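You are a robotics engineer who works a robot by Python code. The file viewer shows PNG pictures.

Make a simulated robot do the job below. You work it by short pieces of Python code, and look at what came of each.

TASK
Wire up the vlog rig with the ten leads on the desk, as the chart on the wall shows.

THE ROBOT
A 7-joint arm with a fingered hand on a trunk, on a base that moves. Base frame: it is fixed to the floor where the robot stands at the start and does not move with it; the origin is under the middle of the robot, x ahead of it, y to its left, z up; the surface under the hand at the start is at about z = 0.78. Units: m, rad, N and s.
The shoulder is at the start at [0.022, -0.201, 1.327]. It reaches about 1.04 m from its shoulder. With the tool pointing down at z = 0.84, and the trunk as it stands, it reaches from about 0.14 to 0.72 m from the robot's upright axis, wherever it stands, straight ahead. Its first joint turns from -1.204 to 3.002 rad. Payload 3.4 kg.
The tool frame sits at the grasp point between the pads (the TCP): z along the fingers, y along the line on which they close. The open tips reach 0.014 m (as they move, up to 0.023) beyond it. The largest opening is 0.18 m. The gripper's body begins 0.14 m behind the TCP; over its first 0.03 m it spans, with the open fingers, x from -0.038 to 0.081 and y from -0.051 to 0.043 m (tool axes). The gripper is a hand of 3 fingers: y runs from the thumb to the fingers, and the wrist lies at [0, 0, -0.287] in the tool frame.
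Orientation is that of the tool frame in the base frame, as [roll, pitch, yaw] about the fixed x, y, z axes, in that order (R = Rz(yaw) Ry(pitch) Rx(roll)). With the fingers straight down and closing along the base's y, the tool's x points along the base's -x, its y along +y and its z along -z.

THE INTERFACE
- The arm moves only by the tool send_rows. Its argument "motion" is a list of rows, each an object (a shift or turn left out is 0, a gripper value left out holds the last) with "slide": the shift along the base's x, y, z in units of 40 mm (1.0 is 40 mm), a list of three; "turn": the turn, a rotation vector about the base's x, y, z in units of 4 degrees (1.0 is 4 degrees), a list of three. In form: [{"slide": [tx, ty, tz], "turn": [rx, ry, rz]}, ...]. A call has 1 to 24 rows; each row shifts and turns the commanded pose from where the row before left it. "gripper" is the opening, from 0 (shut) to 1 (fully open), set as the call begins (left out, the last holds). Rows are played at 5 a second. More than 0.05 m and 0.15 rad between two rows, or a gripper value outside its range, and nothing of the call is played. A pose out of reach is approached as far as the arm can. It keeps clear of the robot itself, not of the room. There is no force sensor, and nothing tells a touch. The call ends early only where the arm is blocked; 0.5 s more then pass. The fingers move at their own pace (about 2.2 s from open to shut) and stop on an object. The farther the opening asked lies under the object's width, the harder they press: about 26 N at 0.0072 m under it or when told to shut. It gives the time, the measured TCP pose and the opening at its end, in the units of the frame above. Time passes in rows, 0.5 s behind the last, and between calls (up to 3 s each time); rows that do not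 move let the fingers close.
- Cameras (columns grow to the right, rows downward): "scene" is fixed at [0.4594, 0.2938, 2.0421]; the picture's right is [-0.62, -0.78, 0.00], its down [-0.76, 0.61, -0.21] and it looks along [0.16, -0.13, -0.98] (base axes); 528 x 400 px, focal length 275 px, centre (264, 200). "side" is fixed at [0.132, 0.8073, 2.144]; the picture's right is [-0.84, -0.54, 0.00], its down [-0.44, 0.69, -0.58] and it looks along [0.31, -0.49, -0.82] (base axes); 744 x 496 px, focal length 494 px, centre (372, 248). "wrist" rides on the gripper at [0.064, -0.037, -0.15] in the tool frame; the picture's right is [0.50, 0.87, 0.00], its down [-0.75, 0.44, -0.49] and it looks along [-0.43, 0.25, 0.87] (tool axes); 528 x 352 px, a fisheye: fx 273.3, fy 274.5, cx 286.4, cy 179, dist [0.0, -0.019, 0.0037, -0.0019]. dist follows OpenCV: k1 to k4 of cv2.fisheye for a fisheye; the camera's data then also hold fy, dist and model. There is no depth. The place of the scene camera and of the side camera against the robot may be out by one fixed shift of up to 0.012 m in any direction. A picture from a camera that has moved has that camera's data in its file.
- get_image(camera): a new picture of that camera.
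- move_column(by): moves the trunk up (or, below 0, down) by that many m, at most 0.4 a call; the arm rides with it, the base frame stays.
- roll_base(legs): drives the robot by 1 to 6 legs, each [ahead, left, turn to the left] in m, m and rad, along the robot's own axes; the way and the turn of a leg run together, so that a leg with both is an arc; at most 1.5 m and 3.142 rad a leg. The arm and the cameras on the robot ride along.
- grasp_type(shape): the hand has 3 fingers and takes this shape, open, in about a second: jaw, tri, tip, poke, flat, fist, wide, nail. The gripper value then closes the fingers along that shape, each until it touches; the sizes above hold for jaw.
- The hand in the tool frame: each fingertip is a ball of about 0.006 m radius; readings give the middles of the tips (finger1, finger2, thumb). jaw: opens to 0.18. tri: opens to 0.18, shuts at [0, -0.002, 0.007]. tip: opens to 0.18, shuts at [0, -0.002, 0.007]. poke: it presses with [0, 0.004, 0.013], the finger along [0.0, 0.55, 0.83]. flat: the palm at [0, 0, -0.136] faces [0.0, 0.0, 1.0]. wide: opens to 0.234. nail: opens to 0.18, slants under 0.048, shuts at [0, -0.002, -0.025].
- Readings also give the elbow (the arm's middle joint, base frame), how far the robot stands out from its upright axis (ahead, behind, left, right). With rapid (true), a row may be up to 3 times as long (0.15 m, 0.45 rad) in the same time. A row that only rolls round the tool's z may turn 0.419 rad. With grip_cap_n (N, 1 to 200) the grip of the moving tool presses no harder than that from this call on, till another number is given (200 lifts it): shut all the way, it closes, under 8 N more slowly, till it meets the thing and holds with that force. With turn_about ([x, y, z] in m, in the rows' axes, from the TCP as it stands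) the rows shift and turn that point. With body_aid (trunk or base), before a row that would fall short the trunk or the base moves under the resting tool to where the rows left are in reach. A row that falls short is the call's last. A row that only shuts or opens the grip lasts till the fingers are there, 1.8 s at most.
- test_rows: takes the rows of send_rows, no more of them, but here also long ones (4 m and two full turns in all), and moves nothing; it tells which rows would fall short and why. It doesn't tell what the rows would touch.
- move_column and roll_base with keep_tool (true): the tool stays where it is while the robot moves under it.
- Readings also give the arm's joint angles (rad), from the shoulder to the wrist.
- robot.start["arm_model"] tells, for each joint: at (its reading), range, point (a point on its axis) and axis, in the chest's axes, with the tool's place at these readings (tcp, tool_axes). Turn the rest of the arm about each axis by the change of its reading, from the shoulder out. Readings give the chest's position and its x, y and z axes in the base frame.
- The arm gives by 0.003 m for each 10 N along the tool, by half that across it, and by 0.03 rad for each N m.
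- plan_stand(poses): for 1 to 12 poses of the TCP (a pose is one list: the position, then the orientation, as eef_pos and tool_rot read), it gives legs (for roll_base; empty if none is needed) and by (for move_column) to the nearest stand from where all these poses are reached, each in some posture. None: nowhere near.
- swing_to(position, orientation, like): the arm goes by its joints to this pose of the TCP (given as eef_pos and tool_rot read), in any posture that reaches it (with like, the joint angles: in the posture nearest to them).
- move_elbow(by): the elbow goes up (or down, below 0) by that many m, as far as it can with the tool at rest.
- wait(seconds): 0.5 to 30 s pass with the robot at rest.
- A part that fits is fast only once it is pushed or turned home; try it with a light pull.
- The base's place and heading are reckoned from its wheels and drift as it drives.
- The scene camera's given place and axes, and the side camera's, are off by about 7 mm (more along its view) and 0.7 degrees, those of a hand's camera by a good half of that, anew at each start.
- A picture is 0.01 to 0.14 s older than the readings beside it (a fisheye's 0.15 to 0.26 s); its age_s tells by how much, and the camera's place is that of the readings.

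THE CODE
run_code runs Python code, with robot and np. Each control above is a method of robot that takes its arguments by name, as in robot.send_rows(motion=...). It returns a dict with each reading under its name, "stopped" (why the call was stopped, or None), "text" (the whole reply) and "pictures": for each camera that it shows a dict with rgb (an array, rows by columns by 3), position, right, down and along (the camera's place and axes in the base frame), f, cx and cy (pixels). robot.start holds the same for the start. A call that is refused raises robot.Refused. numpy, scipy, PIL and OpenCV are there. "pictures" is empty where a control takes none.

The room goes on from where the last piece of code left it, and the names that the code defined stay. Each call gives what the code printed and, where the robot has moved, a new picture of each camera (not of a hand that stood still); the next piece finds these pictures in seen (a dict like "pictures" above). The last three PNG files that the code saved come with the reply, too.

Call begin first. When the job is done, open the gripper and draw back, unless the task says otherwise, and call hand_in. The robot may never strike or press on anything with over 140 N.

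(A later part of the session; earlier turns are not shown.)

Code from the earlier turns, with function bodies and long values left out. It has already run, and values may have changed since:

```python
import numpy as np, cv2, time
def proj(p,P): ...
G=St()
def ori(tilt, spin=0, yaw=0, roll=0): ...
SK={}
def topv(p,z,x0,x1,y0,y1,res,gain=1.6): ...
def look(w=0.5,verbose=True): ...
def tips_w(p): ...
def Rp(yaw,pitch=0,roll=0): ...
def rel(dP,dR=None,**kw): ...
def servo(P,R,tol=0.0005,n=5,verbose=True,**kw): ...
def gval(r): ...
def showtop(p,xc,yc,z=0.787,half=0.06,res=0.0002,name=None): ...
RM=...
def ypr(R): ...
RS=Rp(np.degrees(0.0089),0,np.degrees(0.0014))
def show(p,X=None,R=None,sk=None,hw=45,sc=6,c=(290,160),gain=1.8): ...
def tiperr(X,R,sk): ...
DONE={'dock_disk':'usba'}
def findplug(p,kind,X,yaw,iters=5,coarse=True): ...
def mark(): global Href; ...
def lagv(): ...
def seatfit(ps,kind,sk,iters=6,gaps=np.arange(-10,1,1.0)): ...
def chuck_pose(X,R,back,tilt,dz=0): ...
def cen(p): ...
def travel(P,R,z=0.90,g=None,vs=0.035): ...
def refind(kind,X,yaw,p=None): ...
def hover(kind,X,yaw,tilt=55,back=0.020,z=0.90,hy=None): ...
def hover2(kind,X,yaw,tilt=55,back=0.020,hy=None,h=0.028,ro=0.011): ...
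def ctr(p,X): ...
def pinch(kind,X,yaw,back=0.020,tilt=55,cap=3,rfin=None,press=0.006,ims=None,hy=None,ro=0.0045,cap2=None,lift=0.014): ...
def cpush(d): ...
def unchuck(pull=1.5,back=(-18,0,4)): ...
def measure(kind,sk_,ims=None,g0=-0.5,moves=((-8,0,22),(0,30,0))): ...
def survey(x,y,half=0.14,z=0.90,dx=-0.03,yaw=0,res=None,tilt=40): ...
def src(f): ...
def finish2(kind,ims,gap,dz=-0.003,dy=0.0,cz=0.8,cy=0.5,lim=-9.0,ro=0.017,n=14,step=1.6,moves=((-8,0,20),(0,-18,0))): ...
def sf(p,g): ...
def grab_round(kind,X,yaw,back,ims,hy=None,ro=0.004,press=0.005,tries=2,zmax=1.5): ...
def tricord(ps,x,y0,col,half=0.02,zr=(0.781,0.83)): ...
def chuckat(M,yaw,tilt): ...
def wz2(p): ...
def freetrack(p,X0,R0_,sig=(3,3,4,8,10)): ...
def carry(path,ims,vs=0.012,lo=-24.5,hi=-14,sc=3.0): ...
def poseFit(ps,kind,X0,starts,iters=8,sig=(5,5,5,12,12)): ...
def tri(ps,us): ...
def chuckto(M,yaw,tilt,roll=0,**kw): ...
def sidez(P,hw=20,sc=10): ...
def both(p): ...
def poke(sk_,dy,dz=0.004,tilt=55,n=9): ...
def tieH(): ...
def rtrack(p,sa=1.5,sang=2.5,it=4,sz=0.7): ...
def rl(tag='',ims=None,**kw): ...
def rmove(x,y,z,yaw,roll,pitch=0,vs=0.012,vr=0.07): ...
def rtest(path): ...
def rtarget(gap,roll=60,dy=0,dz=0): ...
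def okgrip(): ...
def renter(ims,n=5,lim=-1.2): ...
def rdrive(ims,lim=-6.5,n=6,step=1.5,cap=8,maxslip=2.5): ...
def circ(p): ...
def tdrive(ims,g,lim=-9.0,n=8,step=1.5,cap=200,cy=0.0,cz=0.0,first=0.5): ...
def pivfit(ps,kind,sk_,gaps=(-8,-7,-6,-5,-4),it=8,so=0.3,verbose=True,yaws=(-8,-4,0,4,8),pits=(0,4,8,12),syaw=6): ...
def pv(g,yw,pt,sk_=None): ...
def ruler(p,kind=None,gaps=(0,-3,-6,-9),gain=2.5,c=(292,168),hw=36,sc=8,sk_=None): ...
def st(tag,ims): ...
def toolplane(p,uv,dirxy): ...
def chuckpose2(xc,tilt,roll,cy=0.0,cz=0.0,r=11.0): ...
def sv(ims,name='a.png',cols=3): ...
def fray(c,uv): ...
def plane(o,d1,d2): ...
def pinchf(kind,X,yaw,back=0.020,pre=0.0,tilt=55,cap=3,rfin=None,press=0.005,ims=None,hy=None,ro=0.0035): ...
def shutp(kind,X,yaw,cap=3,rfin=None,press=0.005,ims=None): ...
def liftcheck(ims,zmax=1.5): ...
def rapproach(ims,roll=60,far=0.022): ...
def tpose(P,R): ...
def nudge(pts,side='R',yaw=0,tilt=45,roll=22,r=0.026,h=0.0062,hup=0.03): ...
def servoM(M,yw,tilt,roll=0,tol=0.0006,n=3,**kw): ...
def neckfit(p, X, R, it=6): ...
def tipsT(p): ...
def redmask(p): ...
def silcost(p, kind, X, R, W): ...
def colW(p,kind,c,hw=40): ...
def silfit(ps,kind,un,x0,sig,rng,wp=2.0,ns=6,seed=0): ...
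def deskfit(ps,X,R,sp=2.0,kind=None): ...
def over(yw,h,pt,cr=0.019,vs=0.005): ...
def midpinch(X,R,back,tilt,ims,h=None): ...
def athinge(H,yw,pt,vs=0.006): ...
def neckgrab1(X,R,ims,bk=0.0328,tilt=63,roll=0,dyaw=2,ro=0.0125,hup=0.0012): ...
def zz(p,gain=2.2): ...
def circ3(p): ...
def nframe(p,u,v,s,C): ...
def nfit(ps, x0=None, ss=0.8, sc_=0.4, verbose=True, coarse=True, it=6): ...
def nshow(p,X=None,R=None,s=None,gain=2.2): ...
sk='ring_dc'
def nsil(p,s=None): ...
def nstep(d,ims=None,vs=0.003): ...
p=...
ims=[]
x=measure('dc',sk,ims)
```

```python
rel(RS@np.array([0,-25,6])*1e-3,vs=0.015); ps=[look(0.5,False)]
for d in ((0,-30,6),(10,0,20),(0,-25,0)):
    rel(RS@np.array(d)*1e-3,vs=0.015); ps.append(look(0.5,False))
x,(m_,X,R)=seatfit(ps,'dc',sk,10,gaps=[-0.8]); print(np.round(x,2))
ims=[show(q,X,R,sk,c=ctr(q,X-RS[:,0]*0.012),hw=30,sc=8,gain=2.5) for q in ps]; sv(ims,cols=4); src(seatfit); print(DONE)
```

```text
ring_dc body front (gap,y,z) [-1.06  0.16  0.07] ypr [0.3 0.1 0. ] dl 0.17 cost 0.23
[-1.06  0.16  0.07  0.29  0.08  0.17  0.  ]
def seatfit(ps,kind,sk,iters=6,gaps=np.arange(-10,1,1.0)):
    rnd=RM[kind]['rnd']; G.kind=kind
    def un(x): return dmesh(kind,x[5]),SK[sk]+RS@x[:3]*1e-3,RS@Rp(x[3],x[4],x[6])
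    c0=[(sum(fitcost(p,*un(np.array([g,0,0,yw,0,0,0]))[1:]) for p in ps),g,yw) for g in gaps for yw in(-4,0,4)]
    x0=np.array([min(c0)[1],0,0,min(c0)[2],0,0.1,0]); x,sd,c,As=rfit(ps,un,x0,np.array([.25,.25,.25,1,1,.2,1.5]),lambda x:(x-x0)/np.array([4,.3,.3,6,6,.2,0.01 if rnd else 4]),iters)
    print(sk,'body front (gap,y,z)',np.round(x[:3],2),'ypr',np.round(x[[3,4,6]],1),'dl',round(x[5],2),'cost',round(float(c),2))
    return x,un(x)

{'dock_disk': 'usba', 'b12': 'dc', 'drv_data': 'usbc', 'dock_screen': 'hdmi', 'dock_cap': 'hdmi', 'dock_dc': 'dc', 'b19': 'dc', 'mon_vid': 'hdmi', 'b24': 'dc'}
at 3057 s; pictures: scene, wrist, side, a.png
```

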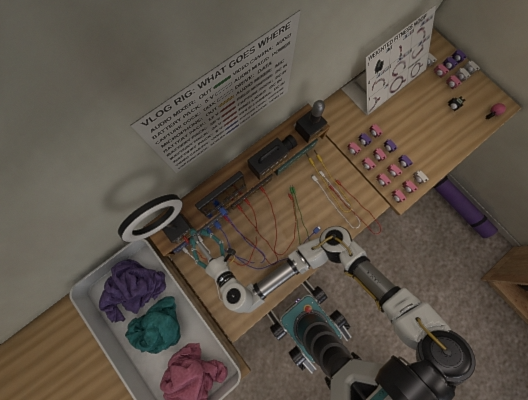

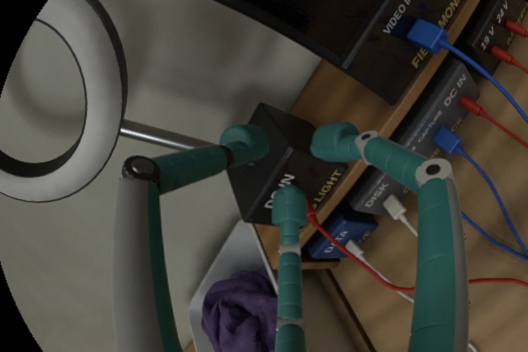

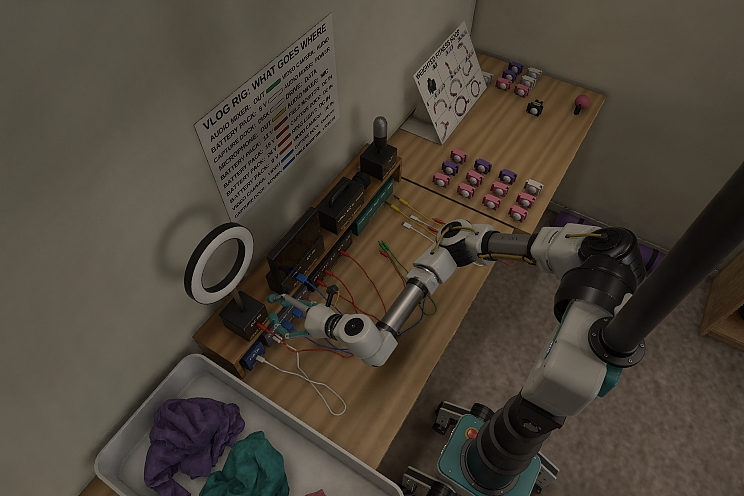

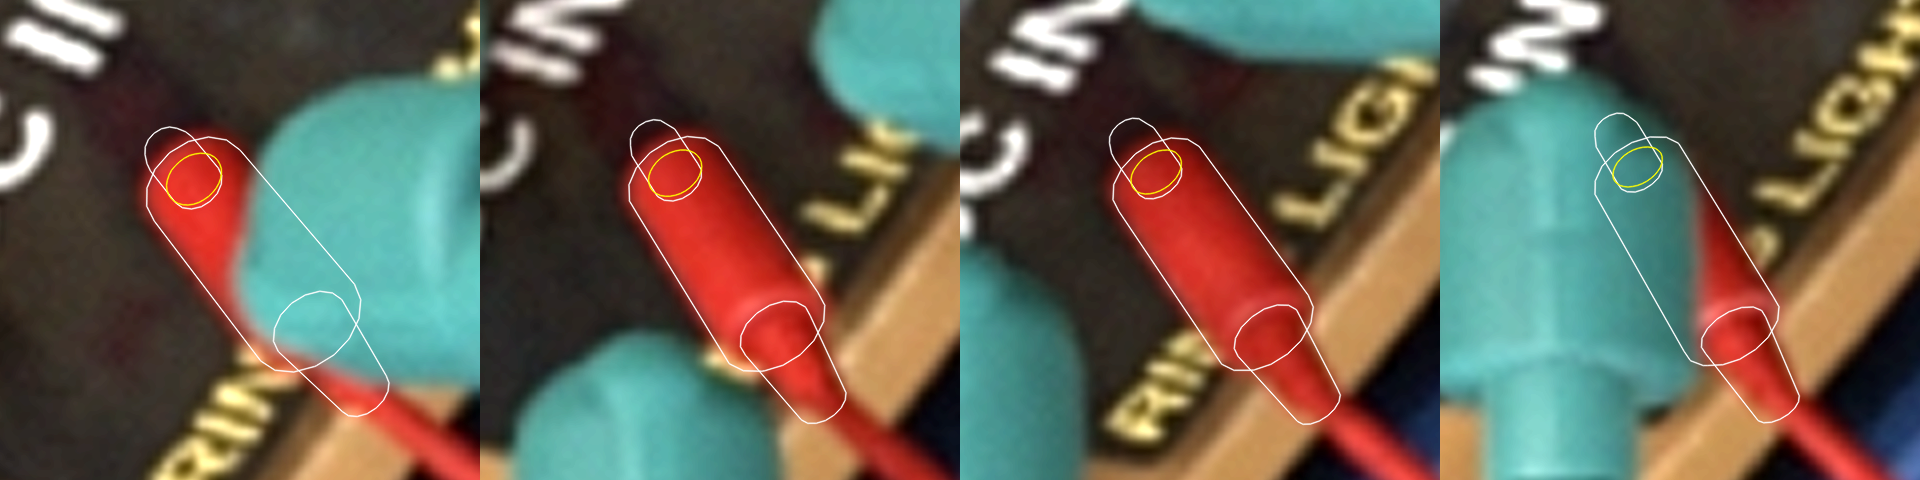

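```python
DONE[sk]='dc'
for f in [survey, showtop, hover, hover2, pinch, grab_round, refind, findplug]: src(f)
```

```text
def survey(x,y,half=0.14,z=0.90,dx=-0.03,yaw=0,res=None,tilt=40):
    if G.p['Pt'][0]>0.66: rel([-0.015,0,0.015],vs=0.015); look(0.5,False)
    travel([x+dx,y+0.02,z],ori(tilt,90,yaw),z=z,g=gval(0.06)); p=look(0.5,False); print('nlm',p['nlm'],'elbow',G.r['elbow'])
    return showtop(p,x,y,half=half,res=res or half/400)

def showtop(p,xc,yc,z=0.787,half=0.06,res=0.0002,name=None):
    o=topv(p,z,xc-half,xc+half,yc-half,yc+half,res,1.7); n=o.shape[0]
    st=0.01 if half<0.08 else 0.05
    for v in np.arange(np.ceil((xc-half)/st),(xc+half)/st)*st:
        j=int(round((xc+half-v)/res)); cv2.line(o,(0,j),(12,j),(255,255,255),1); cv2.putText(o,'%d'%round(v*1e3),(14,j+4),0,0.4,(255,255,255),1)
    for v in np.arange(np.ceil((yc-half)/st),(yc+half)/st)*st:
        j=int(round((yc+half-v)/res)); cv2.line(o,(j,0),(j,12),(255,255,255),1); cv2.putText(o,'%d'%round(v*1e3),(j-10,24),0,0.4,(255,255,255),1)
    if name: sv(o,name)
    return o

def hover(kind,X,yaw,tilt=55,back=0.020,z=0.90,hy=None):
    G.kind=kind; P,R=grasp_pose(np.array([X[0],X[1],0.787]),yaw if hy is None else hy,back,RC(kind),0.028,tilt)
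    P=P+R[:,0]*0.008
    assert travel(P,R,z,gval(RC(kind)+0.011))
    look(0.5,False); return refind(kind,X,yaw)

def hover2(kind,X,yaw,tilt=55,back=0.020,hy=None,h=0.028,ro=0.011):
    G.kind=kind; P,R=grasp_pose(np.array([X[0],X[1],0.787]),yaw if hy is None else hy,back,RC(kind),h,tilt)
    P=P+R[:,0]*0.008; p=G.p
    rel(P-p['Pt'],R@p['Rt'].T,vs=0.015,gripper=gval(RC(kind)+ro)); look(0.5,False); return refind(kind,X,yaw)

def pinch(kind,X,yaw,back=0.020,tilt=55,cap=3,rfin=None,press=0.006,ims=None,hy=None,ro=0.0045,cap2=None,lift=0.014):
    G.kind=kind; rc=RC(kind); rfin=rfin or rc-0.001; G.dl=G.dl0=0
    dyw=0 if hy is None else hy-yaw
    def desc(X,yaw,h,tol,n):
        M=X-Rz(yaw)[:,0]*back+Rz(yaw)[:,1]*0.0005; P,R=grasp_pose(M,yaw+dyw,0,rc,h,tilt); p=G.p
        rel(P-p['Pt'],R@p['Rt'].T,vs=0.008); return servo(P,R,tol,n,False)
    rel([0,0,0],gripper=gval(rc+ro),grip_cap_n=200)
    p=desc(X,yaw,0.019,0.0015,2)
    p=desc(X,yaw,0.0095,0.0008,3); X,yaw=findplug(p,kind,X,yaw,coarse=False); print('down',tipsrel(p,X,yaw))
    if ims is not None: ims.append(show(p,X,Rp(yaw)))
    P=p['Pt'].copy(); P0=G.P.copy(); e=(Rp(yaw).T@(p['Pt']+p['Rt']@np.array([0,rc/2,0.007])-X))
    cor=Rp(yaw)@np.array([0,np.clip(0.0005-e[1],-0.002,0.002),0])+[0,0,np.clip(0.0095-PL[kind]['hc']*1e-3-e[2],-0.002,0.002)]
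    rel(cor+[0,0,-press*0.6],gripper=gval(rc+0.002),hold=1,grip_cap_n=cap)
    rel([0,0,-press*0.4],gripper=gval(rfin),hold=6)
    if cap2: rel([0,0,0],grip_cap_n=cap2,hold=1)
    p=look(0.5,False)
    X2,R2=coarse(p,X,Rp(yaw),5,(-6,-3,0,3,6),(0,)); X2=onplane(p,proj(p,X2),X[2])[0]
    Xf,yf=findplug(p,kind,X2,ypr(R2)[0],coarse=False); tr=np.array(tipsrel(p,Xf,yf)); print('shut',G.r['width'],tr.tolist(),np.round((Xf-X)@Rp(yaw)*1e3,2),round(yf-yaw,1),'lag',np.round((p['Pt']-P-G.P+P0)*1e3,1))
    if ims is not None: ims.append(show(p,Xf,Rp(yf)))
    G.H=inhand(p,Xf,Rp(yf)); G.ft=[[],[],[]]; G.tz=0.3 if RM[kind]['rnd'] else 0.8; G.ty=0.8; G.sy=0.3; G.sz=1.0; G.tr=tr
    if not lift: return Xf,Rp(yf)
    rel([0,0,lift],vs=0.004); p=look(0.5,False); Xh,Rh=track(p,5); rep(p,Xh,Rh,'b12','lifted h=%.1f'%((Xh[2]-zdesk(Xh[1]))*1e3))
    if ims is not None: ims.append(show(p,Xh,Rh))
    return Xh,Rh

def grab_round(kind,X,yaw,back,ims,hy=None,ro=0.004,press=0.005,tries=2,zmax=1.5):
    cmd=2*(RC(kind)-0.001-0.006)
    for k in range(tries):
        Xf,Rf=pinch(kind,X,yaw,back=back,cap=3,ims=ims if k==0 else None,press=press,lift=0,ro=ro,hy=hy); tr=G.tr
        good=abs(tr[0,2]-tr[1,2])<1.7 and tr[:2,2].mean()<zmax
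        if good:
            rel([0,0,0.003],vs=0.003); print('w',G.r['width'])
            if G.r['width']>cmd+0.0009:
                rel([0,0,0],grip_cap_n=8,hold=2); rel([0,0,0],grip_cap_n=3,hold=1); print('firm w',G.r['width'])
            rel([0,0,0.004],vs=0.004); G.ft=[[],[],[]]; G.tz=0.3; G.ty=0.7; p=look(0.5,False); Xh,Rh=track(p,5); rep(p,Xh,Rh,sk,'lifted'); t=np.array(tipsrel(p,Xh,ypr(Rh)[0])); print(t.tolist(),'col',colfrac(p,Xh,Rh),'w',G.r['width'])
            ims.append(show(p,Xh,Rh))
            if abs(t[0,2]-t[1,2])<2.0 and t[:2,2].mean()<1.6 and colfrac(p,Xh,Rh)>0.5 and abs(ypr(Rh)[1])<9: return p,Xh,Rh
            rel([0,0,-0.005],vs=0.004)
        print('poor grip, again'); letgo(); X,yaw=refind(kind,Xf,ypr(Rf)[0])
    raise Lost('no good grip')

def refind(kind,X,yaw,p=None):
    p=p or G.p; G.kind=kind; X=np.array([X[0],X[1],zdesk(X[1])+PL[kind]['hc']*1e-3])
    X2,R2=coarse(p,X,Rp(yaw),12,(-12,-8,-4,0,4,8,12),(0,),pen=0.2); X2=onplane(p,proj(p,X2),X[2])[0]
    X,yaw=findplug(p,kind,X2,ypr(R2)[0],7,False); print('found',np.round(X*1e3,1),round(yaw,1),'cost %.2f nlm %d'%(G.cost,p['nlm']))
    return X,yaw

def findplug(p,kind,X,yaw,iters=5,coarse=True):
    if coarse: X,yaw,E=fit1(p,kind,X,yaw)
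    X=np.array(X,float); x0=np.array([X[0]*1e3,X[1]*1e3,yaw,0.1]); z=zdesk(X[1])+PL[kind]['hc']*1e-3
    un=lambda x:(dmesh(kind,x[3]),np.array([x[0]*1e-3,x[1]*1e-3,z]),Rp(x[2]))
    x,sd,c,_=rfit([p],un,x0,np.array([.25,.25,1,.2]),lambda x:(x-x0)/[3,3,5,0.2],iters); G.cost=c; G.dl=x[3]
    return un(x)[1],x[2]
at 3057 s; pictures: none, as the robot has not moved
```

```python
rel([-0.05,0,0.02],vs=0.02); look(0.5,False)
o1=survey(0.55,0.08,half=0.19,z=0.97,dx=-0.02)
o2=survey(0.56,-0.16,half=0.17,z=0.93,dx=-0.02)
sv(o1,'a.png'); sv(o2,'b.png')
```

```text
nlm 18 elbow [0.19, -0.223, 1.186]
nlm 16 elbow [0.0556, -0.2898, 1.2959]
at 3065 s; pictures: scene, wrist, side, a.png, b.png
```

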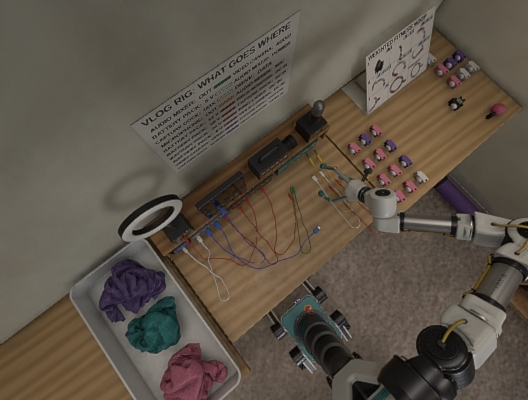

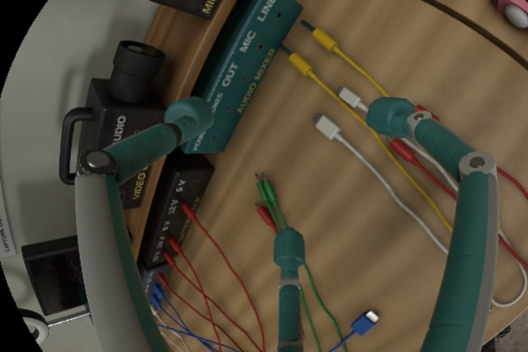

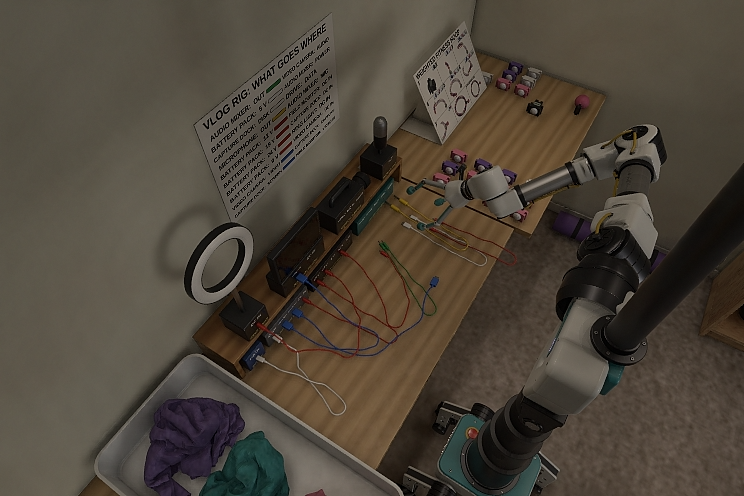

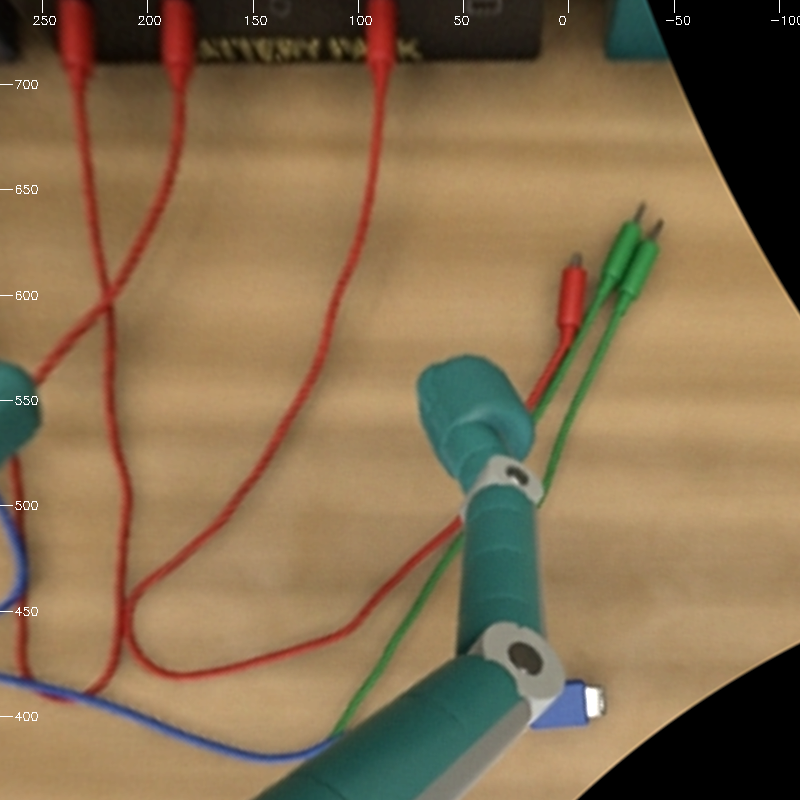

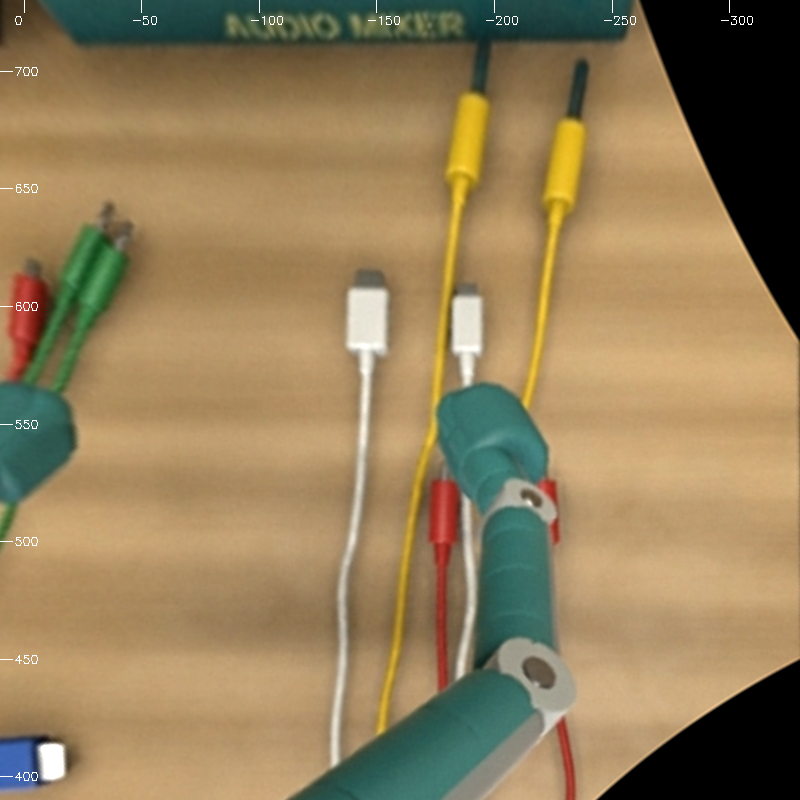

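```python
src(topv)
def mosaic(ps,xc,yc,half=0.2,res=0.0005,z=0.785):
    acc=None
    for p in ps:
        q=dict(p); m=(cv2.dilate(p['teal'].astype(np.uint8),np.ones((9,9)))==0).astype(np.uint8)
        # hide the hand: lower middle of the picture
        hm=np.zeros(m.shape,np.uint8); ftp=proj(p,tips_w(p))
        q['rgb']=np.dstack([m*255]*3).astype(np.uint8)
        o=topv(p,z,xc-half,xc+half,yc-half,yc+half,res,1.7).astype(np.float32); w=topv(q,z,xc-half,xc+half,yc-half,yc+half,res,1.0)[...,0]/255.
        w=cv2.erode((w>0.9).astype(np.uint8),np.ones((9,9))).astype(np.float32)
        if acc is None: acc=o; W=w
        else: k=(W<0.5)&(w>0.5); acc[k]=o[k]; W=np.maximum(W,w)
    return acc.astype(np.uint8)
travel([0.36,-0.10,0.93],ori(40,90,0),z=0.93,g=gval(0.09)); pa=look(0.5,False); print(pa['nlm'])
sv(showtop(pa,0.45,-0.18,half=0.2,res=0.0005),'a.png')
```

```text
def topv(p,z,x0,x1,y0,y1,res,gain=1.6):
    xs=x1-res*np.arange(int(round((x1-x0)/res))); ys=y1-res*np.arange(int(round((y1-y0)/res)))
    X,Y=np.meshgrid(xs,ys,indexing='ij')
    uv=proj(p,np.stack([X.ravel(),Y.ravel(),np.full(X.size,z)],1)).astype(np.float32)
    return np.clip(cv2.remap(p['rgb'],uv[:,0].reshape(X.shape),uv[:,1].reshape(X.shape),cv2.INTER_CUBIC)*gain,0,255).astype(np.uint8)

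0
at 3068 s; pictures: scene, wrist, side, a.png
```

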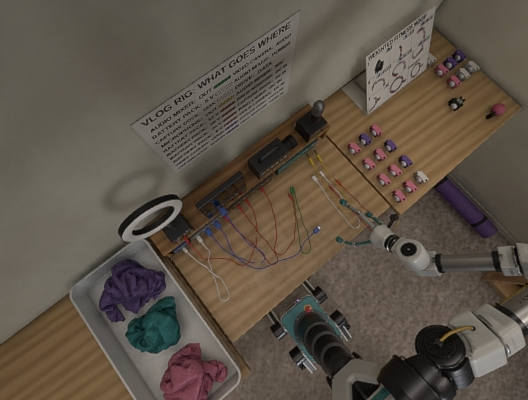

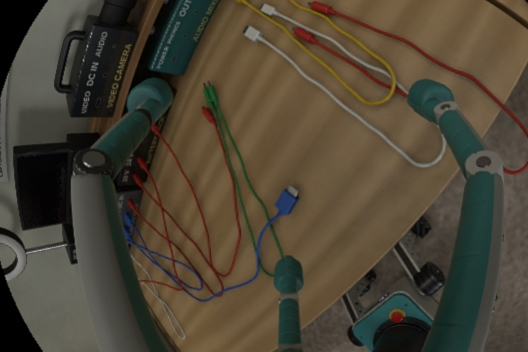

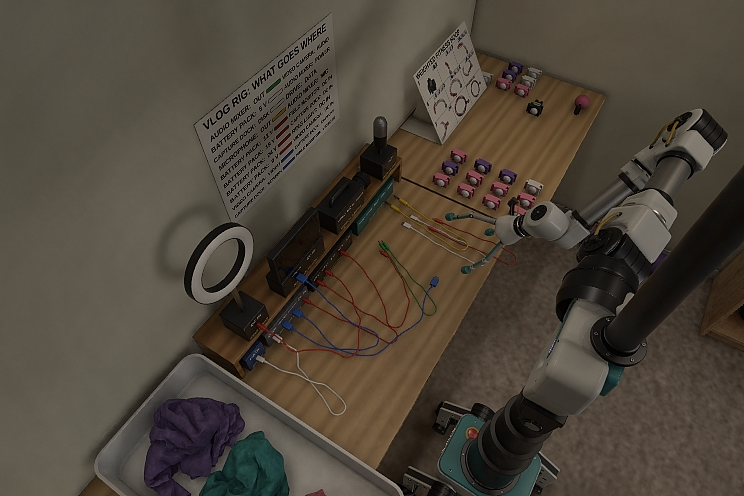

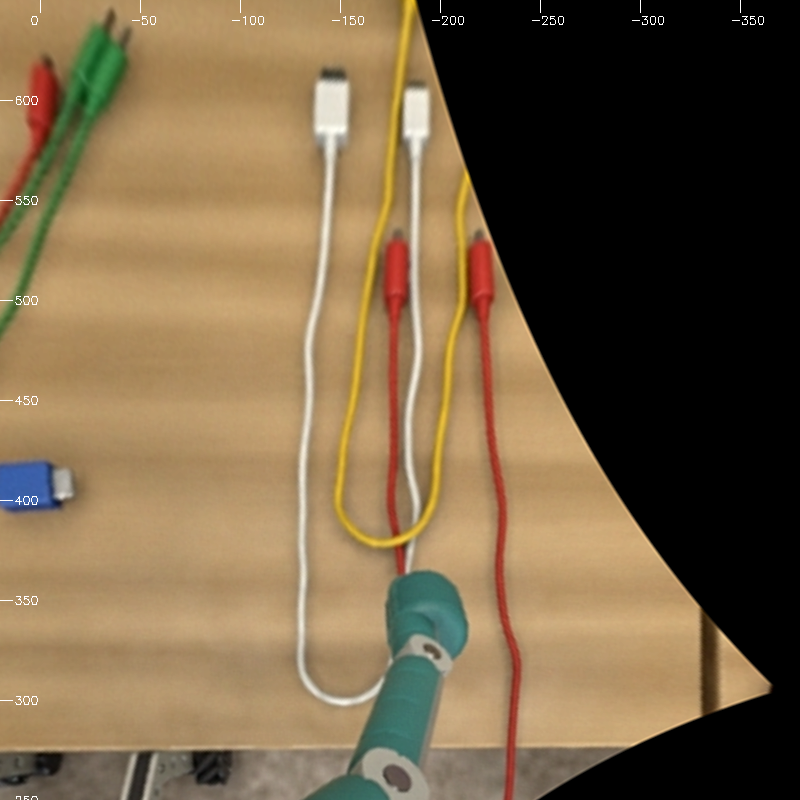

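```python
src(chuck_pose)
sk='b12'; G.kind='dc'; X=SK[sk]-RS[:,0]*0.0008
P,Rt=chuck_pose(X,RS,0.0259+0.0065,68,0.0)
travel([0.50,0.02,0.93],ori(55,45,0),z=0.93,g=gval(0.03))
ok=travel(P+[-0.012,0,0.045],Rt,z=0.90,g=gval(0.02)); p=look(0.5,False); print(ok,p['nlm'],G.r['elbow'],G.r['joint angles'])
ims=[]; x,(m_,X,R)=seatfit([p],'dc',sk,8,gaps=[-0.8]); ims.append(show(p,X,R,sk,c=ctr(p,X-RS[:,0]*0.012),hw=45)); sv(ims)
```

```text
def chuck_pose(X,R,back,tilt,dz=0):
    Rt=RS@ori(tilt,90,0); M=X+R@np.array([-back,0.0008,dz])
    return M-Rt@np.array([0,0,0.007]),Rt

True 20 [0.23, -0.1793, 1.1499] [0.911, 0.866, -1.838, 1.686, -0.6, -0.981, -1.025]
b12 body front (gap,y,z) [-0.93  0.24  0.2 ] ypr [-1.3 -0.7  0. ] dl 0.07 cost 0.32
at 3076 s; pictures: scene, wrist, side, a.png
```

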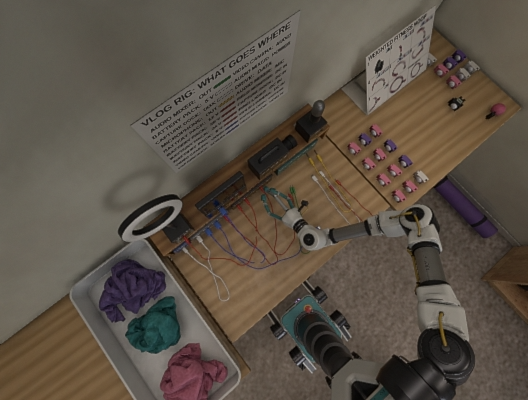

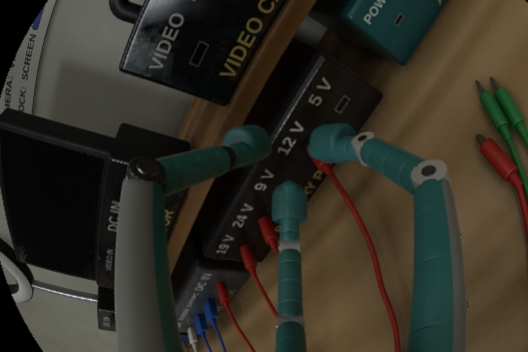

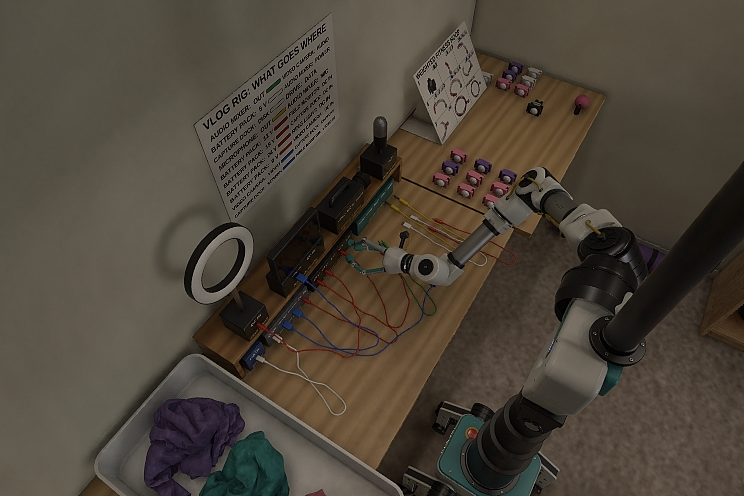

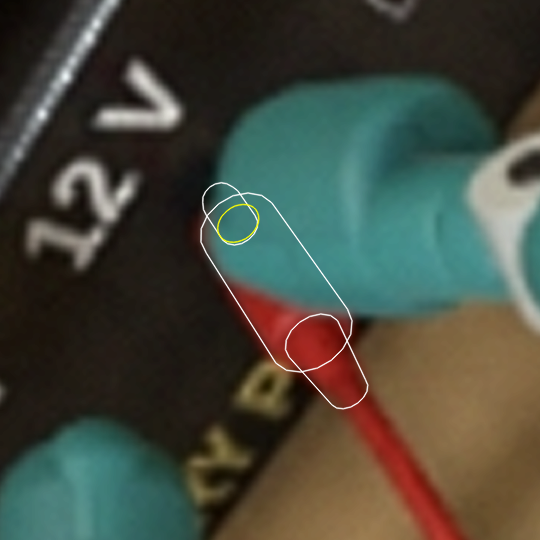

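```python
def chuck2(kind,X,back=0.0065,tilt=68,ro=0.017,cap=7,dz=0.0):
    G.kind=kind; P,Rt=chuck_pose(X,RS,RM[kind]['Lb']*1e-3+back,tilt,dz); p=G.p
    rel(P-p['Pt'],Rt@p['Rt'].T,vs=0.008,vr=0.05,gripper=gval(ro),grip_cap_n=200); p=servo(P,Rt,0.0008,3,False)
    rel([0,0,0],gripper=0,grip_cap_n=cap,hold=5); p=look(0.5,False); mark(); print('chuck cen',np.round(cen(p),1),'w',G.r['width'],tipsT(p)); return p
ims=[]; p=chuck2('dc',SK[sk]-RS[:,0]*0.0008,back=0.006); ims.append(nshow(p,SK[sk]-RS[:,0]*0.0008,RS,sk))
rel([0,0,0],grip_cap_n=14,hold=2)
for i in range(5):
    c=cen(G.p); p=cpush([-1.2,np.clip(0.6-c[1],-1,1)*0.5,np.clip(-0.3-c[2],-1,1)*0.5]); ims.append(nshow(p,SK[sk]-RS[:,0]*0.0008,RS,sk))
    if lagv()[0]>5: break
sv(ims)
```

```text
chuck cen [-33.3   0.5   0.1] w 0.0034 [[6.9, 4.4, 7.6], [-6.8, 3.9, 7.3], [0.1, -5.5, 6.0]]
[-1.2  0.  -0.2] cen [-33.2   0.2   1.8] lag [ 1.  -0.4  0.1] w 0.0026
[-1.2  0.2 -0.5] cen [-33.4  -0.1   1.3] lag [ 2.  -0.9  0.1] w 0.0026
[-1.2  0.4 -0.5] cen [-33.5  -0.1   1.5] lag [ 3.1 -1.2  0.2] w 0.0026
[-1.2  0.4 -0.5] cen [-33.7   0.1   1.3] lag [ 4.1 -1.4  0.6] w 0.0027
[-1.2  0.3 -0.5] cen [-35.3   1.1   1.1] lag [ 3.6 -0.9  0.4] w 0.0022
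at 3088 s; pictures: scene, wrist, side, a.png
```

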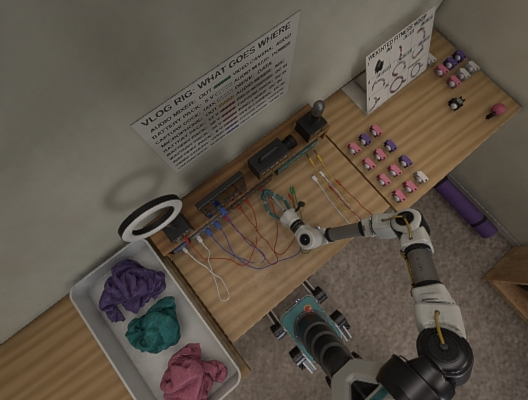

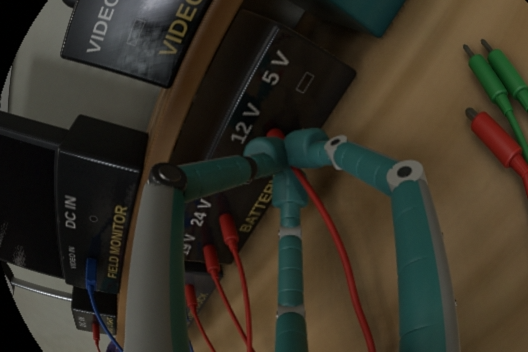

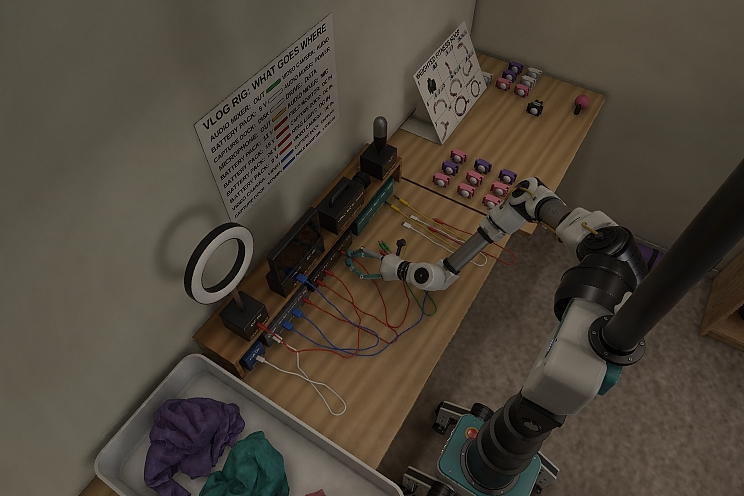

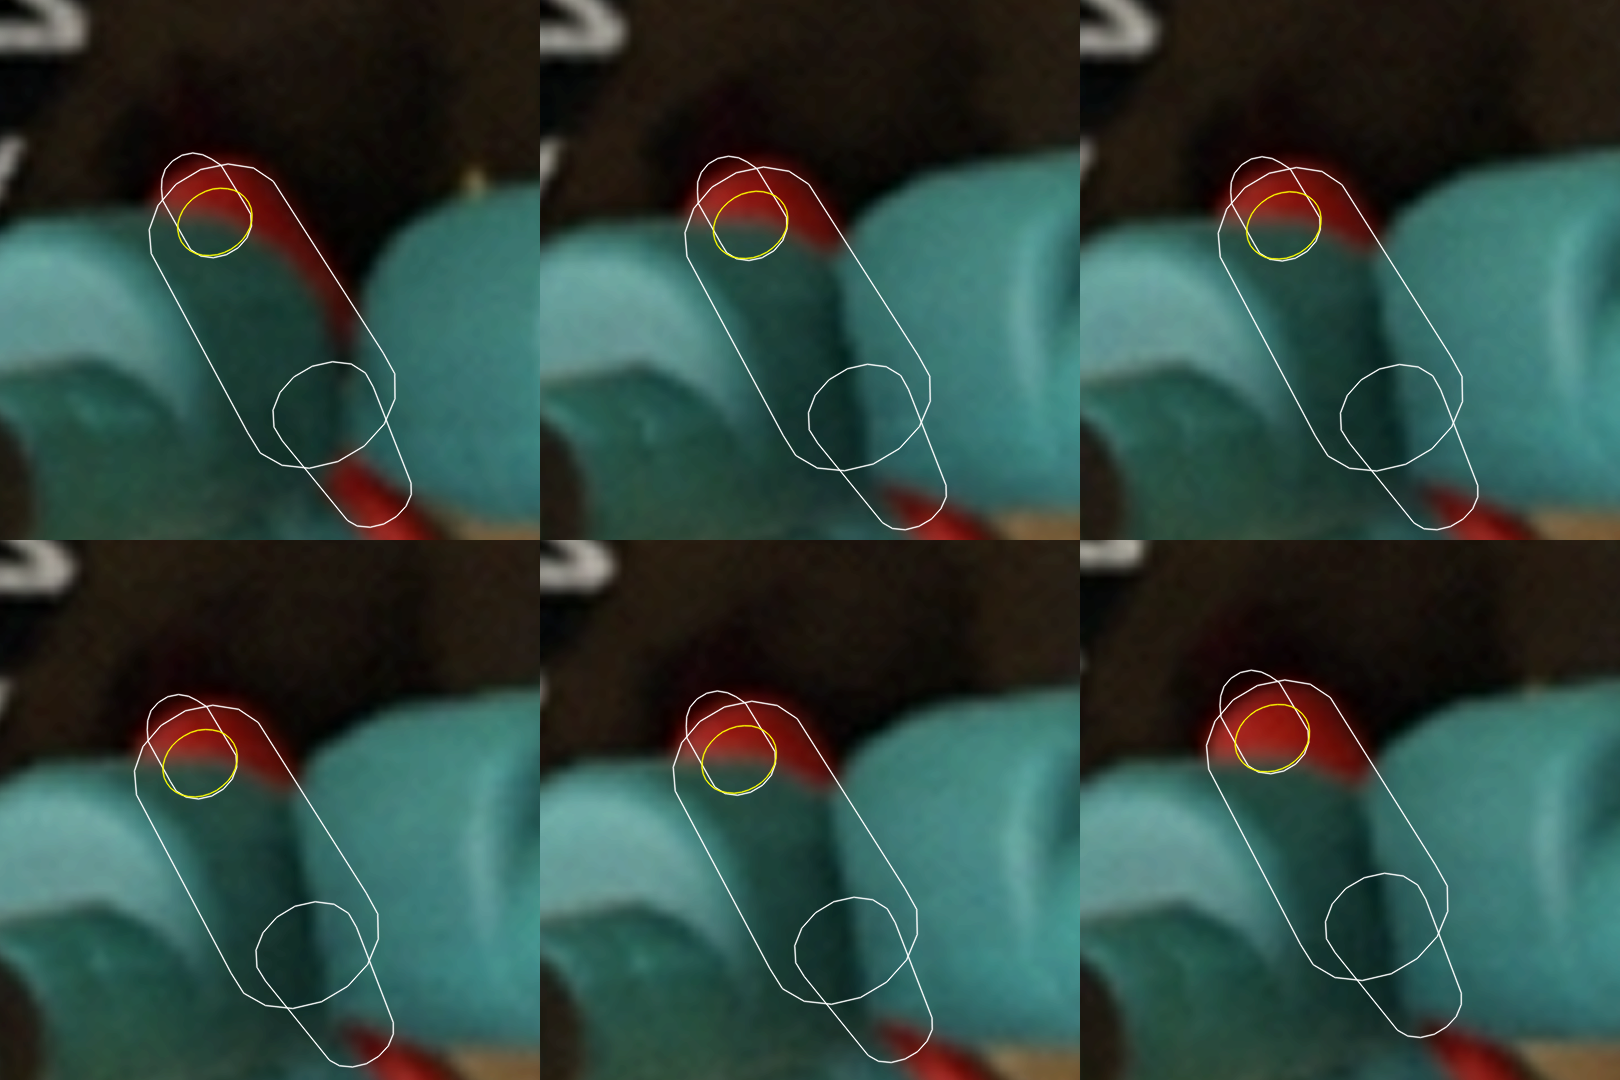

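```python
def gapsil(p,g0,rng=4):
    un=lambda x:(SK[sk]+RS@np.array([x[0],0,0])*1e-3,RS@Rp(x[1],x[2]))
    xs,c=silfit([p],G.kind,un,[g0,0,0],[8,1.5,1.5],[rng,1,1]); return xs,un(xs)
ims=[]; g=-1.5
for i in range(3):
    c=cen(G.p); p=cpush([-1.0,np.clip(0.6-c[1],-1,1)*0.5,np.clip(0.8-c[2],-1,1)*0.5]); xs,(X,R)=gapsil(p,g); g=xs[0]; print('   gap',np.round(xs,1),'s',round(g-cen(p)[0],1)); ims.append(nshow(p,X,R,sk))
    if lagv()[0]>6 or g<-4: break
print(tipsT(p)); sv(ims)
```

```text
[-1.  -0.2 -0.1] cen [-36.4   1.    1.2] lag [ 3.6 -0.8  0.7] w 0.0022
   gap [1.  0.3 0.2] s 37.4
[-1.  -0.2 -0.2] cen [-37.3   1.    0.7] lag [ 3.7 -0.6  0.3] w 0.0022
   gap [-0.7  0.1  0.1] s 36.5
[-1.  -0.2  0.1] cen [-37.5   0.9   0.5] lag [ 4.4 -0.5  0.1] w 0.0022
   gap [-1.6  0.6  0.1] s 35.9
[[6.0, -3.4, 5.9], [-6.6, 4.2, 7.0], [0.1, -6.1, 5.8]]
at 3090 s; pictures: scene, wrist, side, a.png
```

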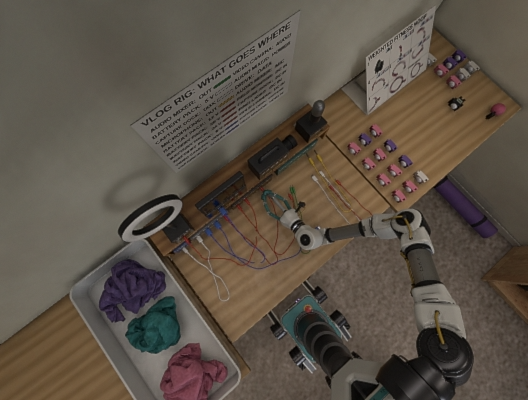

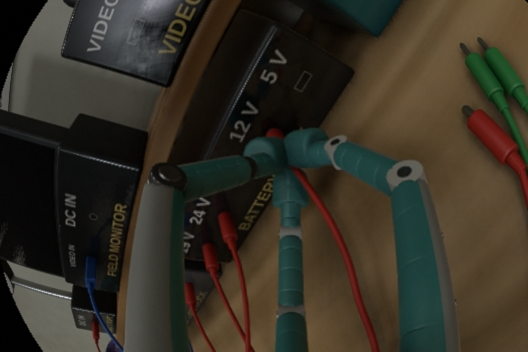

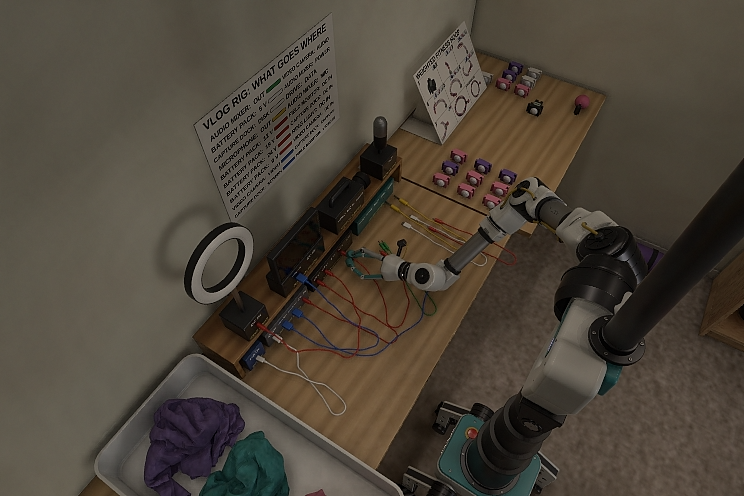

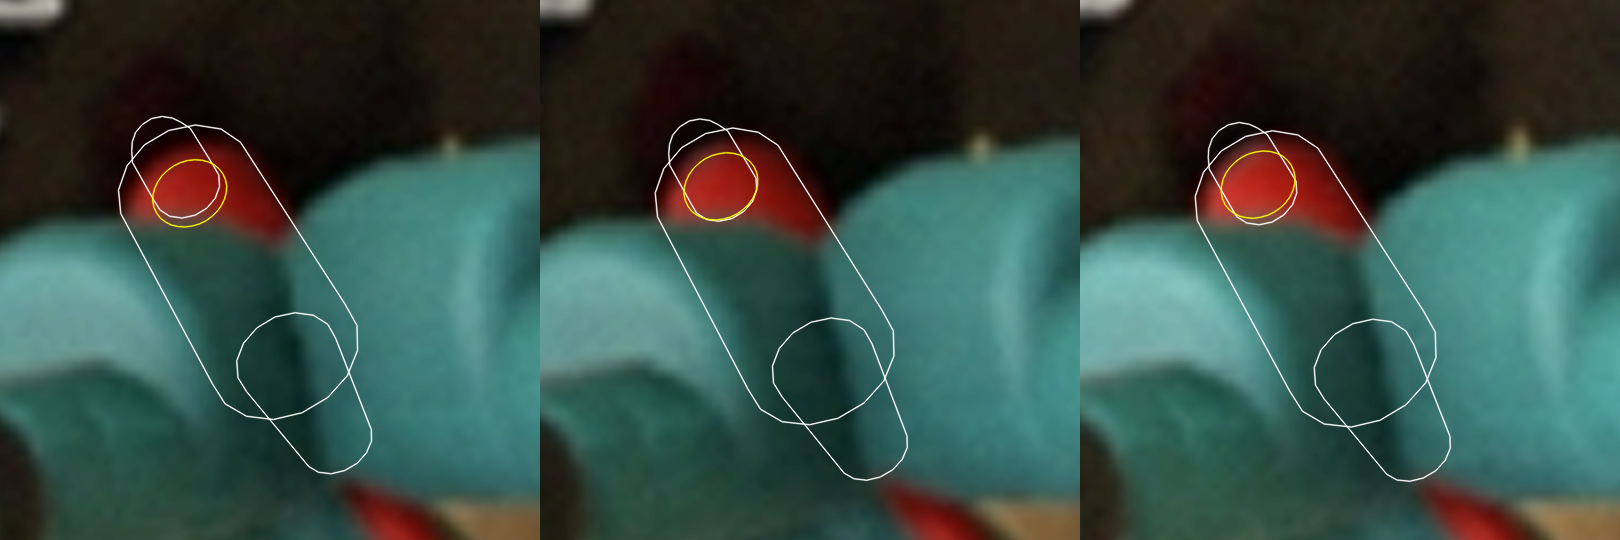

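```python
l=lagv(); cpush([l[0]-0.3,l[1]*0.8,l[2]*0.8-0.5])
rel([0,0,0],grip_cap_n=3,hold=2); rel([0,0,0],gripper=gval(0.017),hold=5); rel([0,0,0],grip_cap_n=200,hold=1); p=look(0.5,False)
x,(m_,X,R)=seatfit([p],'dc',sk,8,gaps=[-4]); ims=[nshow(p,X,R,sk),show(p,X,R,sk)]; sv(ims)
```

```text
[ 4.1 -0.4 -0.4] cen [-37.6   0.4   0.1] lag [ 0.2 -0.7  0.1] w 0.0021
b12 body front (gap,y,z) [-5.04 -0.06 -0.09] ypr [1.3 2.3 0. ] dl 0.25 cost 0.25
at 3096 s; pictures: scene, wrist, side, a.png
```

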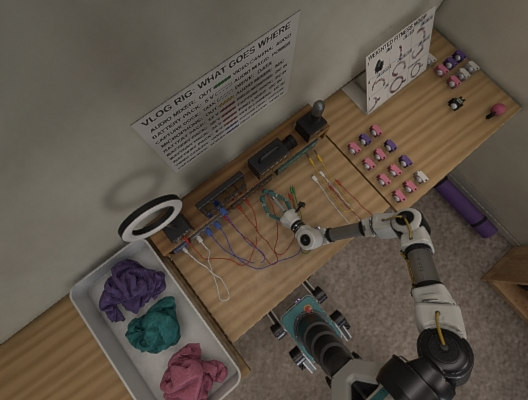

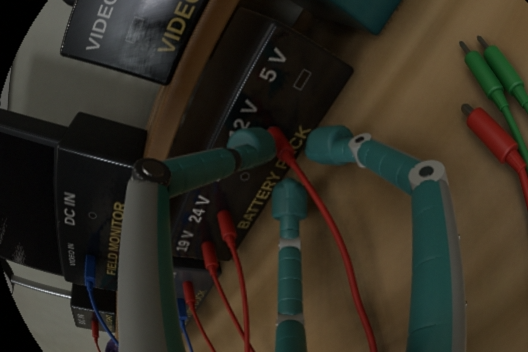

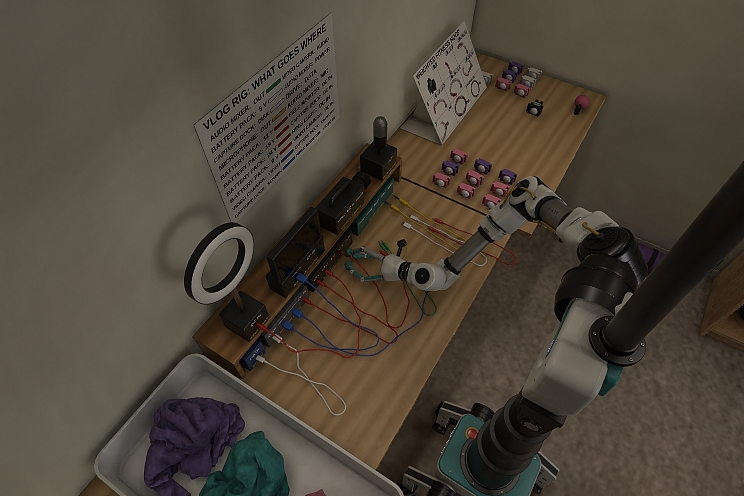

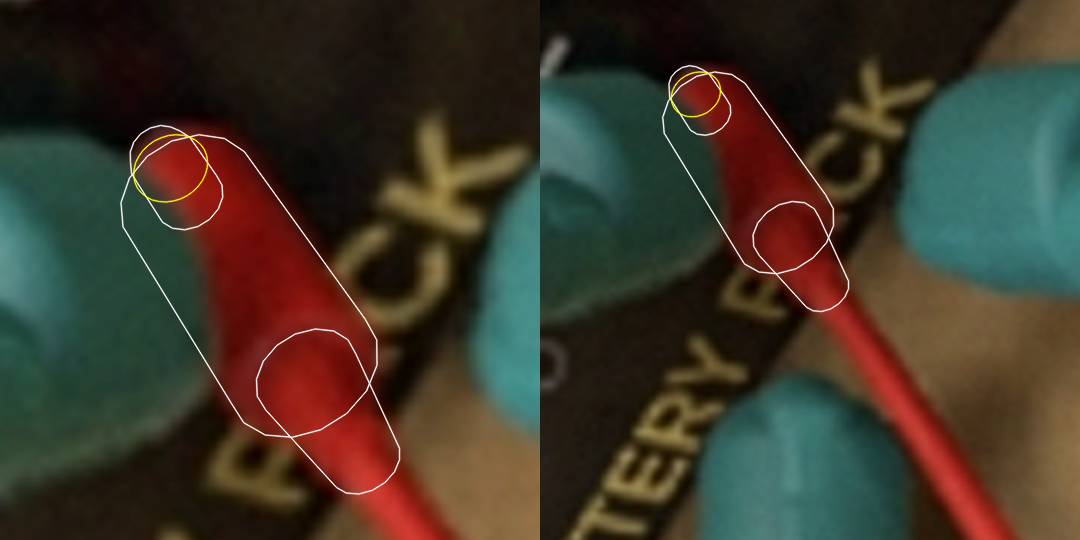

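```python
DONE.pop('b12',None)
ims=[]; X0=SK[sk]-RS[:,0]*0.0046
p=chuck2('dc',X0,back=0.005,dz=-0.0008); ims.append(nshow(p,X0,RS,sk))
G.Cn=None; s0=-4.6-cen(p)[0]; G.sn=s0; G.xn=np.array([0,22,s0,0,0,0.08]); X,R=nfit(p); print(np.round(tiperr(X,R,sk),1),np.round(ypr(R),1))
for i in range(5):
    c=cen(G.p); p=cpush([-1.3,np.clip(0.6-c[1],-1,1)*0.5,np.clip(-0.3-c[2],-1,1)*0.5]); X,R=nfit(p); print(np.round(tiperr(X,R,sk),1),np.round(ypr(R),1)); ims.append(nshow(p,X,R,sk))
    if lagv()[0]>5: break
print(tipsT(p)); sv(ims)
```

```text
chuck cen [-35.8   0.6  -0.3] w 0.0001 [[6.6, 3.0, 5.7], [-5.0, 1.0, 7.0], [-0.1, -2.7, 6.0]]
nfit [ 1.17 28.06 31.07  0.14  0.22  0.1 ] sd [0.84 0.96 0.53 0.33 0.32 0.05] c 0.18
[ 3.6 -1.1  1.1] [-0.8  6.1 -0. ]
[-1.3 -0.  -0. ] cen [-36.    0.4   0.2] lag [ 0.8 -0.2 -0.2] w 0.0
nfit [ 1.76 29.96 30.59  0.28  0.3   0.1 ] sd [0.84 0.9  0.54 0.29 0.31 0.05] c 0.19
[ 2.4 -1.8  2.1] [-1.3  8.1  0.1]
[-1.3  0.1 -0.3] cen [-38.    0.7  -0.3] lag [ 0.2 -0.4 -0.3] w 0.0
nfit [ 3.36 33.3  31.02  0.14  0.47  0.1 ] sd [0.9  0.94 0.51 0.32 0.25 0.05] c 0.20
[ 0.4 -2.7  3.9] [-2.7 11.4  0.4]
[-1.3 -0.   0. ] cen [-39.3   0.5  -0.6] lag [ 0.3 -0.2 -0.7] w 0.0
nfit [ 6.44 37.37 30.22  0.23  0.49  0.1 ] sd [0.78 0.82 0.43 0.25 0.25 0.05] c 0.22
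[-2.3 -4.2  6.1] [-5.1 15.4  1.2]
[-1.3  0.   0.2] cen [-40.5   0.6  -1. ] lag [ 0.4 -0.3 -1.1] w 0.0
nfit [ 6.84 38.72 30.16  0.5   0.15  0.11] sd [0.87 0.73 0.35 0.25 0.24 0.05] c 0.17
[-3.7 -4.6  7. ] [-5.3 16.7  1.5]
[-1.3  0.   0.4] cen [-42.6   1.4  -1.8] lag [-0.   0.3 -1.7] w 0.0
nfit [ 9.3  41.2  31.16  0.6   0.38  0.09] sd [0.83 0.69 0.38 0.24 0.22 0.04] c 0.21
[-5.3 -5.4  8.4] [-7.2 19.1  2.3]
[[5.6, 2.9, 5.7], [-5.0, 1.0, 7.0], [-0.4, -2.1, 5.3]]
at 3109 s; pictures: scene, wrist, side, a.png
```

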